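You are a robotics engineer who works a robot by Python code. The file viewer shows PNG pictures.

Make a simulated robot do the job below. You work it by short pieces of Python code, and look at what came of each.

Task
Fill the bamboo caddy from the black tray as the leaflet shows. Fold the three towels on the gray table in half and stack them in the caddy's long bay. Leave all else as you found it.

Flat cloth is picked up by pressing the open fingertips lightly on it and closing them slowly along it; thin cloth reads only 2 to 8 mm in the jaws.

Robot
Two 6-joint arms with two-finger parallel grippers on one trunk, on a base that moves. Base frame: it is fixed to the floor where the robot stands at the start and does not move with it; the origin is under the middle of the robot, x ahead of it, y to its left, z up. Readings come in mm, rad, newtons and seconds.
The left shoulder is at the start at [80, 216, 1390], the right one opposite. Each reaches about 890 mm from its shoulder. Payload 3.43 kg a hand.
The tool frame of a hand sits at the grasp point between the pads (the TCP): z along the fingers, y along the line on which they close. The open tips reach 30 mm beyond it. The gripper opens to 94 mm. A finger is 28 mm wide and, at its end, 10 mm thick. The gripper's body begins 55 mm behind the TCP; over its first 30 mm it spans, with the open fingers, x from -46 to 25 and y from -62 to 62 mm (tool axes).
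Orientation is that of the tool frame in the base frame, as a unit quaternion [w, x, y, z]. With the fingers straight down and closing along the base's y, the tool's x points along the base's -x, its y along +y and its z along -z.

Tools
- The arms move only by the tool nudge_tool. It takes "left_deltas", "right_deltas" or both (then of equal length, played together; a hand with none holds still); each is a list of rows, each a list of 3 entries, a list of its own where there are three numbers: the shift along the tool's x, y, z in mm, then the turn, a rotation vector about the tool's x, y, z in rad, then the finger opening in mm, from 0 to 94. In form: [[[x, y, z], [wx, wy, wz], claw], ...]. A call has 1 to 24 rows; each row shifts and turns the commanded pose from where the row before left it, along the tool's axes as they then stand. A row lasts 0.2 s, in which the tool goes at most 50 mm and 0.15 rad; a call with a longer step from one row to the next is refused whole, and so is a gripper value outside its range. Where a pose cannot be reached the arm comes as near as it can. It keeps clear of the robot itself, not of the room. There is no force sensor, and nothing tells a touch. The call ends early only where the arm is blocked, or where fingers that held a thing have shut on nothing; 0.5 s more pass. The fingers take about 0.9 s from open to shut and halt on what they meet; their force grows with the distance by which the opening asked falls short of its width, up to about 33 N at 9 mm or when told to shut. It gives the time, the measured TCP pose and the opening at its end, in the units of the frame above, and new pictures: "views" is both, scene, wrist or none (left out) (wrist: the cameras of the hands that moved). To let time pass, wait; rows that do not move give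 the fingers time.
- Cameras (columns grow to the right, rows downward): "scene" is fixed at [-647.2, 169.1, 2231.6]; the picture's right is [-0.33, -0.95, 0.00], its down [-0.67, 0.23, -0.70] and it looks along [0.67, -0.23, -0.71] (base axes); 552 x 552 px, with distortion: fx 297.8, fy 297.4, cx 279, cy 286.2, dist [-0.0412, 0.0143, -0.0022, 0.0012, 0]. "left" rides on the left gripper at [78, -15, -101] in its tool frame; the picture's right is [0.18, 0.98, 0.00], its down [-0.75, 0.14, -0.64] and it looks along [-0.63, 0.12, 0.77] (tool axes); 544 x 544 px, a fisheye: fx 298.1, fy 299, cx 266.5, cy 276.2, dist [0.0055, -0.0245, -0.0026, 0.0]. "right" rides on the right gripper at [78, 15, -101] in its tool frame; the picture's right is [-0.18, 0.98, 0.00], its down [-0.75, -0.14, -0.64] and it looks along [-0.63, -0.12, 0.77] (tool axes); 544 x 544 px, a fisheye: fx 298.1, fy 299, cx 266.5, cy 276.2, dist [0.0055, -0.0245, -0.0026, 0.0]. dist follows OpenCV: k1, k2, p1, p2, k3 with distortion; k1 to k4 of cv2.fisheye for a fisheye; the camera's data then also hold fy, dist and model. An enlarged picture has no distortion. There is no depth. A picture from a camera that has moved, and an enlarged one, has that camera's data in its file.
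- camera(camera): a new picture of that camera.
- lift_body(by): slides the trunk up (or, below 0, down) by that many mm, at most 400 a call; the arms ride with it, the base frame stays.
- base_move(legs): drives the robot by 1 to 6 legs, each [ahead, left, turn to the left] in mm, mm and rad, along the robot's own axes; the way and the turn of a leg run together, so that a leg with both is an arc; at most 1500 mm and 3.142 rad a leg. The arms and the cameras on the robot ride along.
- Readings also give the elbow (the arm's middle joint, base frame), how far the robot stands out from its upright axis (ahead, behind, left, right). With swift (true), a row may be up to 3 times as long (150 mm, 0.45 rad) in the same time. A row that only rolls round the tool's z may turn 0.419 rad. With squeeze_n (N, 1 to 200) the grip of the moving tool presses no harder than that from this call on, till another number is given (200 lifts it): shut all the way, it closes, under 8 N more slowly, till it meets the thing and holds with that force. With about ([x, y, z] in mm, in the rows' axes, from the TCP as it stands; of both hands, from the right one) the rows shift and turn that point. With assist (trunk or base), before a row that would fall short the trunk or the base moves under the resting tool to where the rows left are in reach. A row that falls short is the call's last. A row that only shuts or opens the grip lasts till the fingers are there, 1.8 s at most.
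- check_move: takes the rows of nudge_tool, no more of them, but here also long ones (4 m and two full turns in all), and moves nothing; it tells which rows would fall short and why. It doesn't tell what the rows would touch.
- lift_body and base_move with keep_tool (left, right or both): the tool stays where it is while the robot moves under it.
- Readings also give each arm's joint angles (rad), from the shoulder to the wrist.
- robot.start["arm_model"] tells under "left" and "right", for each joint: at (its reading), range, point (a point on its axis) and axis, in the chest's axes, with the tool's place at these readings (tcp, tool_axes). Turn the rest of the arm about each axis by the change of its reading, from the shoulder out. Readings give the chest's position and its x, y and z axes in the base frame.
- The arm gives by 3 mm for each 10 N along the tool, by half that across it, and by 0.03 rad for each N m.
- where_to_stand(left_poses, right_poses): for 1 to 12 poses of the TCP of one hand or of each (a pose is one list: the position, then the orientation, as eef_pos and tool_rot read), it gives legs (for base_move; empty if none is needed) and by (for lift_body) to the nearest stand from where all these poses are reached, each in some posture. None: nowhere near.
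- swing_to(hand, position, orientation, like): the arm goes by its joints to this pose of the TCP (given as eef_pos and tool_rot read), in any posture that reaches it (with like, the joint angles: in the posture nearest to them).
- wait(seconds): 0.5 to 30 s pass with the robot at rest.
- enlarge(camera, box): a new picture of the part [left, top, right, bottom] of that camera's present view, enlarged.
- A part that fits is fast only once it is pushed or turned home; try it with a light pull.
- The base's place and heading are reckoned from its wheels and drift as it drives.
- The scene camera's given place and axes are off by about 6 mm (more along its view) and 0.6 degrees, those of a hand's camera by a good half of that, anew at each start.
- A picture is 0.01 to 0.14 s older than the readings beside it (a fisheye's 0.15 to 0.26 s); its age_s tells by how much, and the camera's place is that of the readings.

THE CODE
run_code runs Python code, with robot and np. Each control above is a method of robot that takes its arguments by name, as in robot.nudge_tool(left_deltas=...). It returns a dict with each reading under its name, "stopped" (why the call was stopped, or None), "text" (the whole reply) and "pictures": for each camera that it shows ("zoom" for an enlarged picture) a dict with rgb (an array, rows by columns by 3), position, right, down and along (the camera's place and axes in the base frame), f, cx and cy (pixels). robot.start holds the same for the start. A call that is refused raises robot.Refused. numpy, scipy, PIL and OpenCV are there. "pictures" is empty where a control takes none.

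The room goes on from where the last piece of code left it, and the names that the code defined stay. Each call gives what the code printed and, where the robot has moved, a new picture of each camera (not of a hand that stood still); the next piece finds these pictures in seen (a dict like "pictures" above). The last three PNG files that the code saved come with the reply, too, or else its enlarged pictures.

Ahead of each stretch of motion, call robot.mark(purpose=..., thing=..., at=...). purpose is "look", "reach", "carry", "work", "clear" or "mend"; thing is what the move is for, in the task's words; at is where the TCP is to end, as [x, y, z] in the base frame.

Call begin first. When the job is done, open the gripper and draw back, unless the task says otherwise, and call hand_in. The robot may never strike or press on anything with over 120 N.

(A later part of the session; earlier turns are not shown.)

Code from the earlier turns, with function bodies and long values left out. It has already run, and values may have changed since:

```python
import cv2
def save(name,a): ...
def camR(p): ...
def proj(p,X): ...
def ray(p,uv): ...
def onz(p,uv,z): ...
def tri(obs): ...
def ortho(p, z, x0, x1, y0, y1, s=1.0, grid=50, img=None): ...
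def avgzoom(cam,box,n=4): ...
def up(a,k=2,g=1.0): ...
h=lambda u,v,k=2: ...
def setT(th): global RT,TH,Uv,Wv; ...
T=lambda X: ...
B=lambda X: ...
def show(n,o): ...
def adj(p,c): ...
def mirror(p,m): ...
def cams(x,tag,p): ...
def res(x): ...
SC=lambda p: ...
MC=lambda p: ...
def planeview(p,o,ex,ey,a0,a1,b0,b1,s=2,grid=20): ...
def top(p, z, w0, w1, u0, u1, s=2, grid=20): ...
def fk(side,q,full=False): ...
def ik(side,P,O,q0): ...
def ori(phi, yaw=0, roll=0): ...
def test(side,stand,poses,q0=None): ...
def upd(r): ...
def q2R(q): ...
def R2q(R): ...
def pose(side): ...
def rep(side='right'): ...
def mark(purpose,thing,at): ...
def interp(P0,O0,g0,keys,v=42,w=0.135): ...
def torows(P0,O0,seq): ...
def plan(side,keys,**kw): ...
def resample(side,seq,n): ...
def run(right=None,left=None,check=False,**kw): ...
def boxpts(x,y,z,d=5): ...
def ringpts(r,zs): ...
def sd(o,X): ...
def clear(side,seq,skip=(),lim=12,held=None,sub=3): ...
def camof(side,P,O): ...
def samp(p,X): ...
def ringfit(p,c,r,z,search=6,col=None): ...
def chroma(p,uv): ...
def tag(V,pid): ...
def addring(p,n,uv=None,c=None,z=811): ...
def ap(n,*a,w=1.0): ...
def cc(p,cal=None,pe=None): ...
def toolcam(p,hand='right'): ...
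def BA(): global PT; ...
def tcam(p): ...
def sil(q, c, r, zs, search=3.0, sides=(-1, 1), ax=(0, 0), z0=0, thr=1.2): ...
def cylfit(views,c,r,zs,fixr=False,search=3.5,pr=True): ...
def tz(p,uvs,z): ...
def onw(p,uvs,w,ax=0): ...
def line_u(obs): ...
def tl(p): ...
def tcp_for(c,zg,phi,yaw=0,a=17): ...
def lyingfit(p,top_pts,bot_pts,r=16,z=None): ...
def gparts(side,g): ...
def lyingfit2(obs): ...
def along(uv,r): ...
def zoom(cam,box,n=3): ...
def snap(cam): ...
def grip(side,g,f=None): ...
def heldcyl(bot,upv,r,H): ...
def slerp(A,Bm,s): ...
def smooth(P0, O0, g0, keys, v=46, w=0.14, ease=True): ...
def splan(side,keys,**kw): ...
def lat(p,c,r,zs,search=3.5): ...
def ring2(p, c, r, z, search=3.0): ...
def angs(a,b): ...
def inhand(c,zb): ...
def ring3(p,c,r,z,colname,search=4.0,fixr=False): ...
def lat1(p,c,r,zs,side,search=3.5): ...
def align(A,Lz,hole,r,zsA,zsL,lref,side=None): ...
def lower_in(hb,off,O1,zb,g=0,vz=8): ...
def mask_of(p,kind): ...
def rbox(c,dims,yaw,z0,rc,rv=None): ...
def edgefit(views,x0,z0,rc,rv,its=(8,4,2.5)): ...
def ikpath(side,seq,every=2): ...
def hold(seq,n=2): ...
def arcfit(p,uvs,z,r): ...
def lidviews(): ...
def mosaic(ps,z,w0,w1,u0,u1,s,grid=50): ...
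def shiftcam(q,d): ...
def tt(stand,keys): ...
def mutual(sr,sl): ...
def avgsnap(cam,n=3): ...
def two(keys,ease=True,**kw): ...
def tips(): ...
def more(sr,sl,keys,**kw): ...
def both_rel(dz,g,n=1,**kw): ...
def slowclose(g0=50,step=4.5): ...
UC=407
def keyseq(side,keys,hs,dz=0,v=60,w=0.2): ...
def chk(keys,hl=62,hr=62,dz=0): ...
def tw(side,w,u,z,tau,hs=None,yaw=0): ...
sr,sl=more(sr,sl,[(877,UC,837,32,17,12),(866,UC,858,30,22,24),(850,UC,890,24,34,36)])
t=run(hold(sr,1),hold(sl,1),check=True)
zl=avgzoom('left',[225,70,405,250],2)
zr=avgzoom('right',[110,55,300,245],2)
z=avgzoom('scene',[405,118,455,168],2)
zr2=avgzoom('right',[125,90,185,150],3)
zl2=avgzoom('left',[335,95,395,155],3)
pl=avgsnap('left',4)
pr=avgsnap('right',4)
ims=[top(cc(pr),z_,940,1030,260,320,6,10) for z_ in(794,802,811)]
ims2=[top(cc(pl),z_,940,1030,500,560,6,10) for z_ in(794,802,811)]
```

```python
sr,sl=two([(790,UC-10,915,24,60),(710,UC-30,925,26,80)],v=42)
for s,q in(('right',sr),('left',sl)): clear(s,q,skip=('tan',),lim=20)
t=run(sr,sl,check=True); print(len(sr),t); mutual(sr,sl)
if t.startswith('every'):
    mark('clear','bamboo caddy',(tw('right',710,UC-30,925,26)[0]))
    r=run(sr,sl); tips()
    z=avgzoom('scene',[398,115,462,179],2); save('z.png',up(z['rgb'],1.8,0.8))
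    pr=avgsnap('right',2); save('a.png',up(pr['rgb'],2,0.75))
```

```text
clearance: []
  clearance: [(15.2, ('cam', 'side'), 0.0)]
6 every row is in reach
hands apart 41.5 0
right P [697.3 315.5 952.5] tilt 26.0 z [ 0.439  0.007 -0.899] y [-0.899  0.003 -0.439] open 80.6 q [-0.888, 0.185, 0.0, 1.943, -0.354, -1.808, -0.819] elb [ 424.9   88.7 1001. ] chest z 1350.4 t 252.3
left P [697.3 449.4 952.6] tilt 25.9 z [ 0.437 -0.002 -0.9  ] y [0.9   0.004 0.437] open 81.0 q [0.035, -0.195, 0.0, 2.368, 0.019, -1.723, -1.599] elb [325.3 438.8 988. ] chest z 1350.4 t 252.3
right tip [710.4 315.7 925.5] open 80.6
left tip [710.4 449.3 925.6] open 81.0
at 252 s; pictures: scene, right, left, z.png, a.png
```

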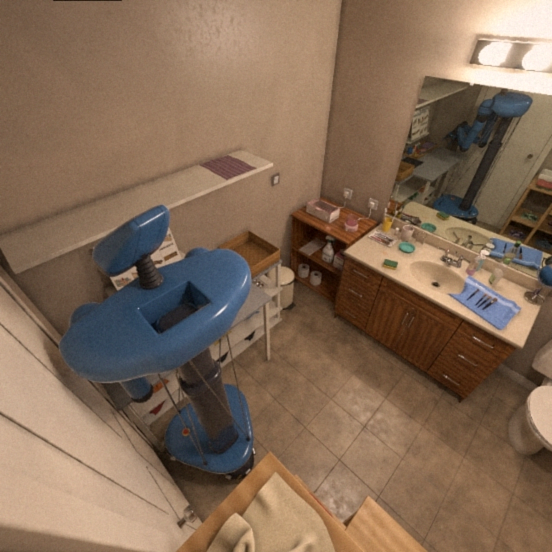

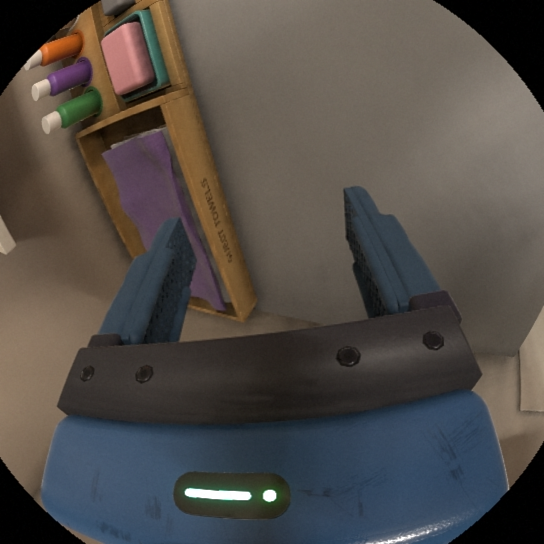

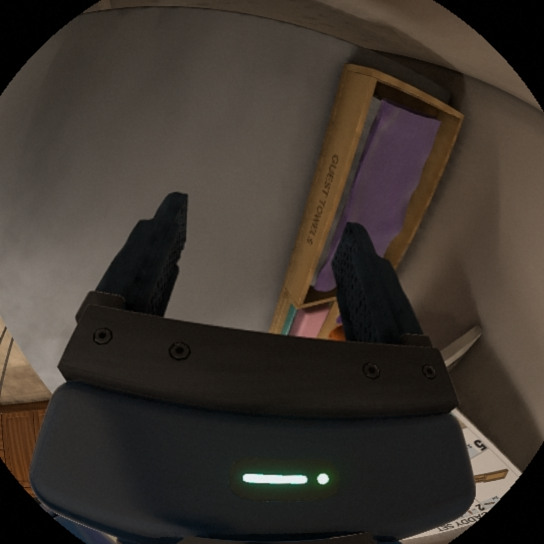

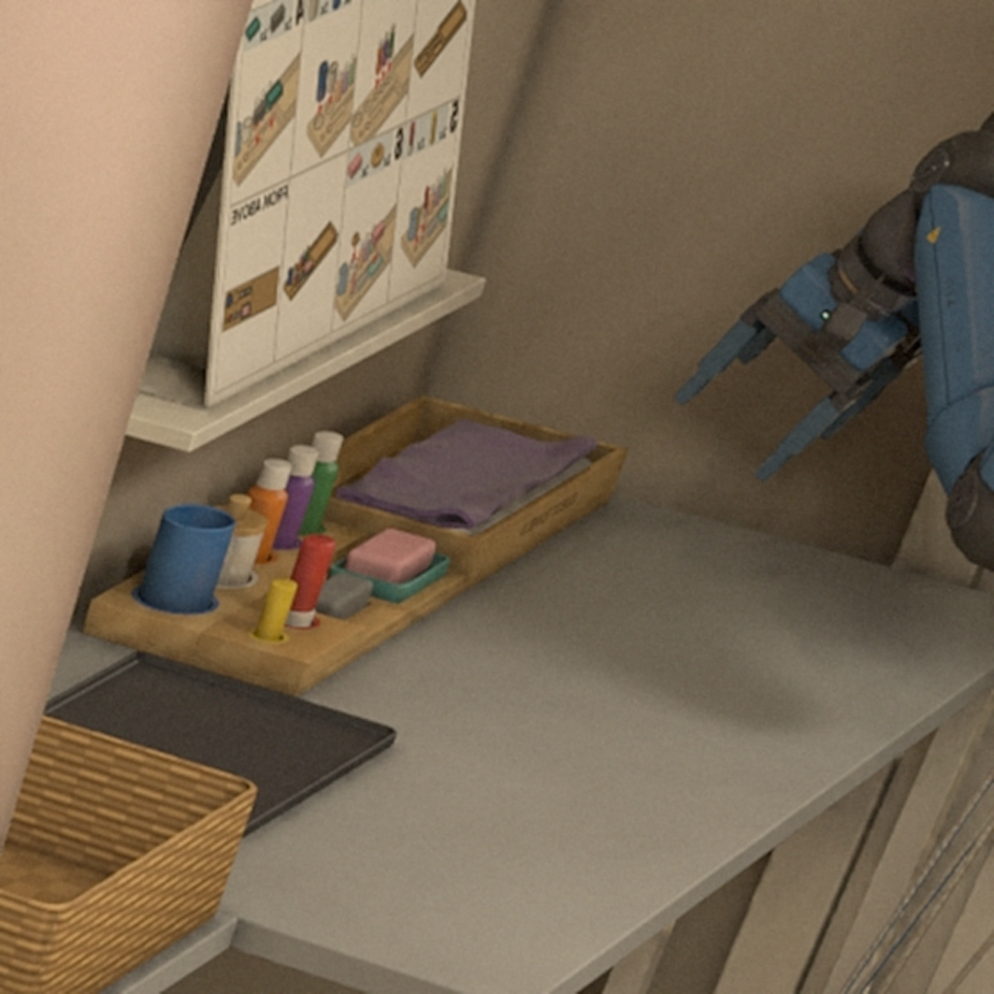

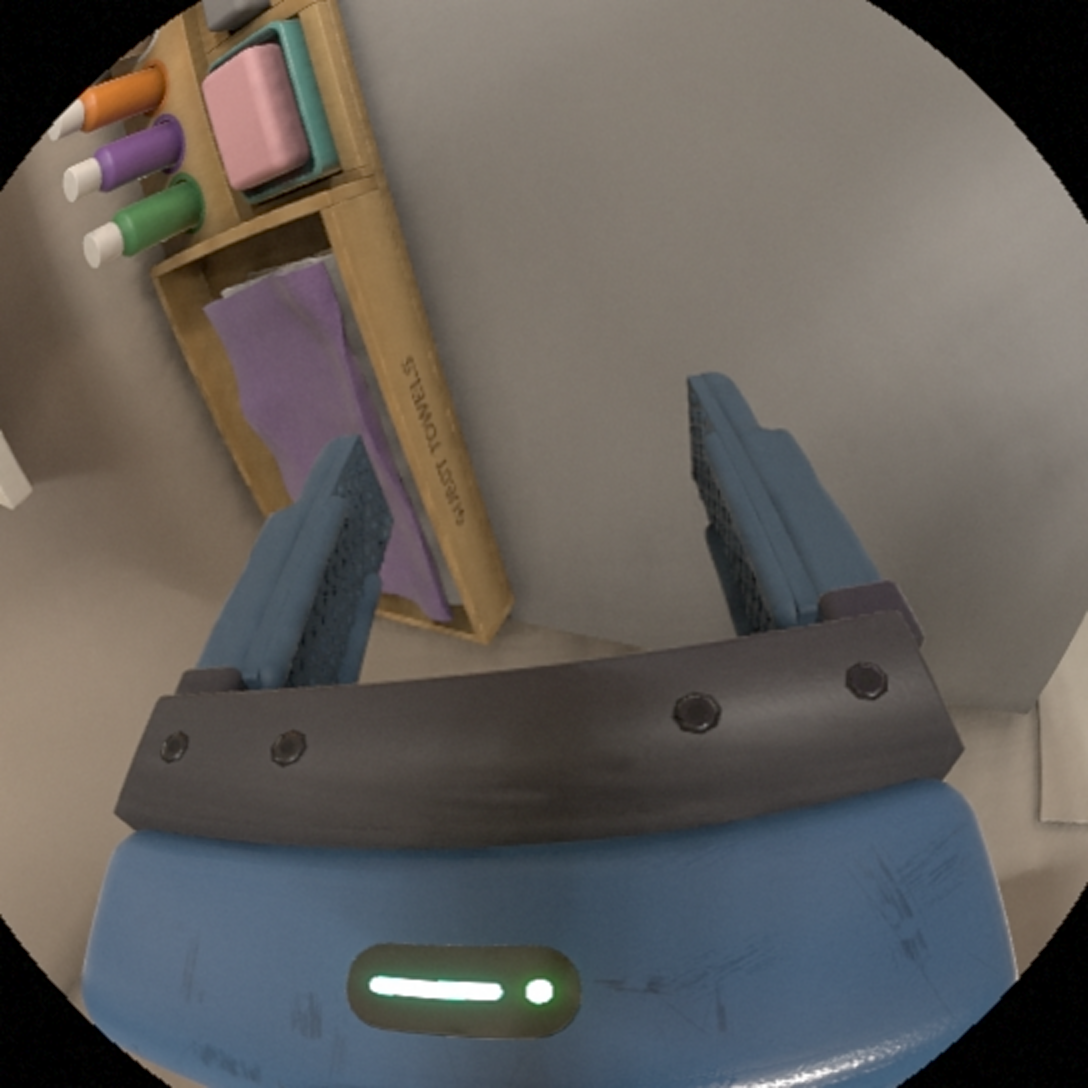

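Request:
hand_in()

```text
Handed in.
```

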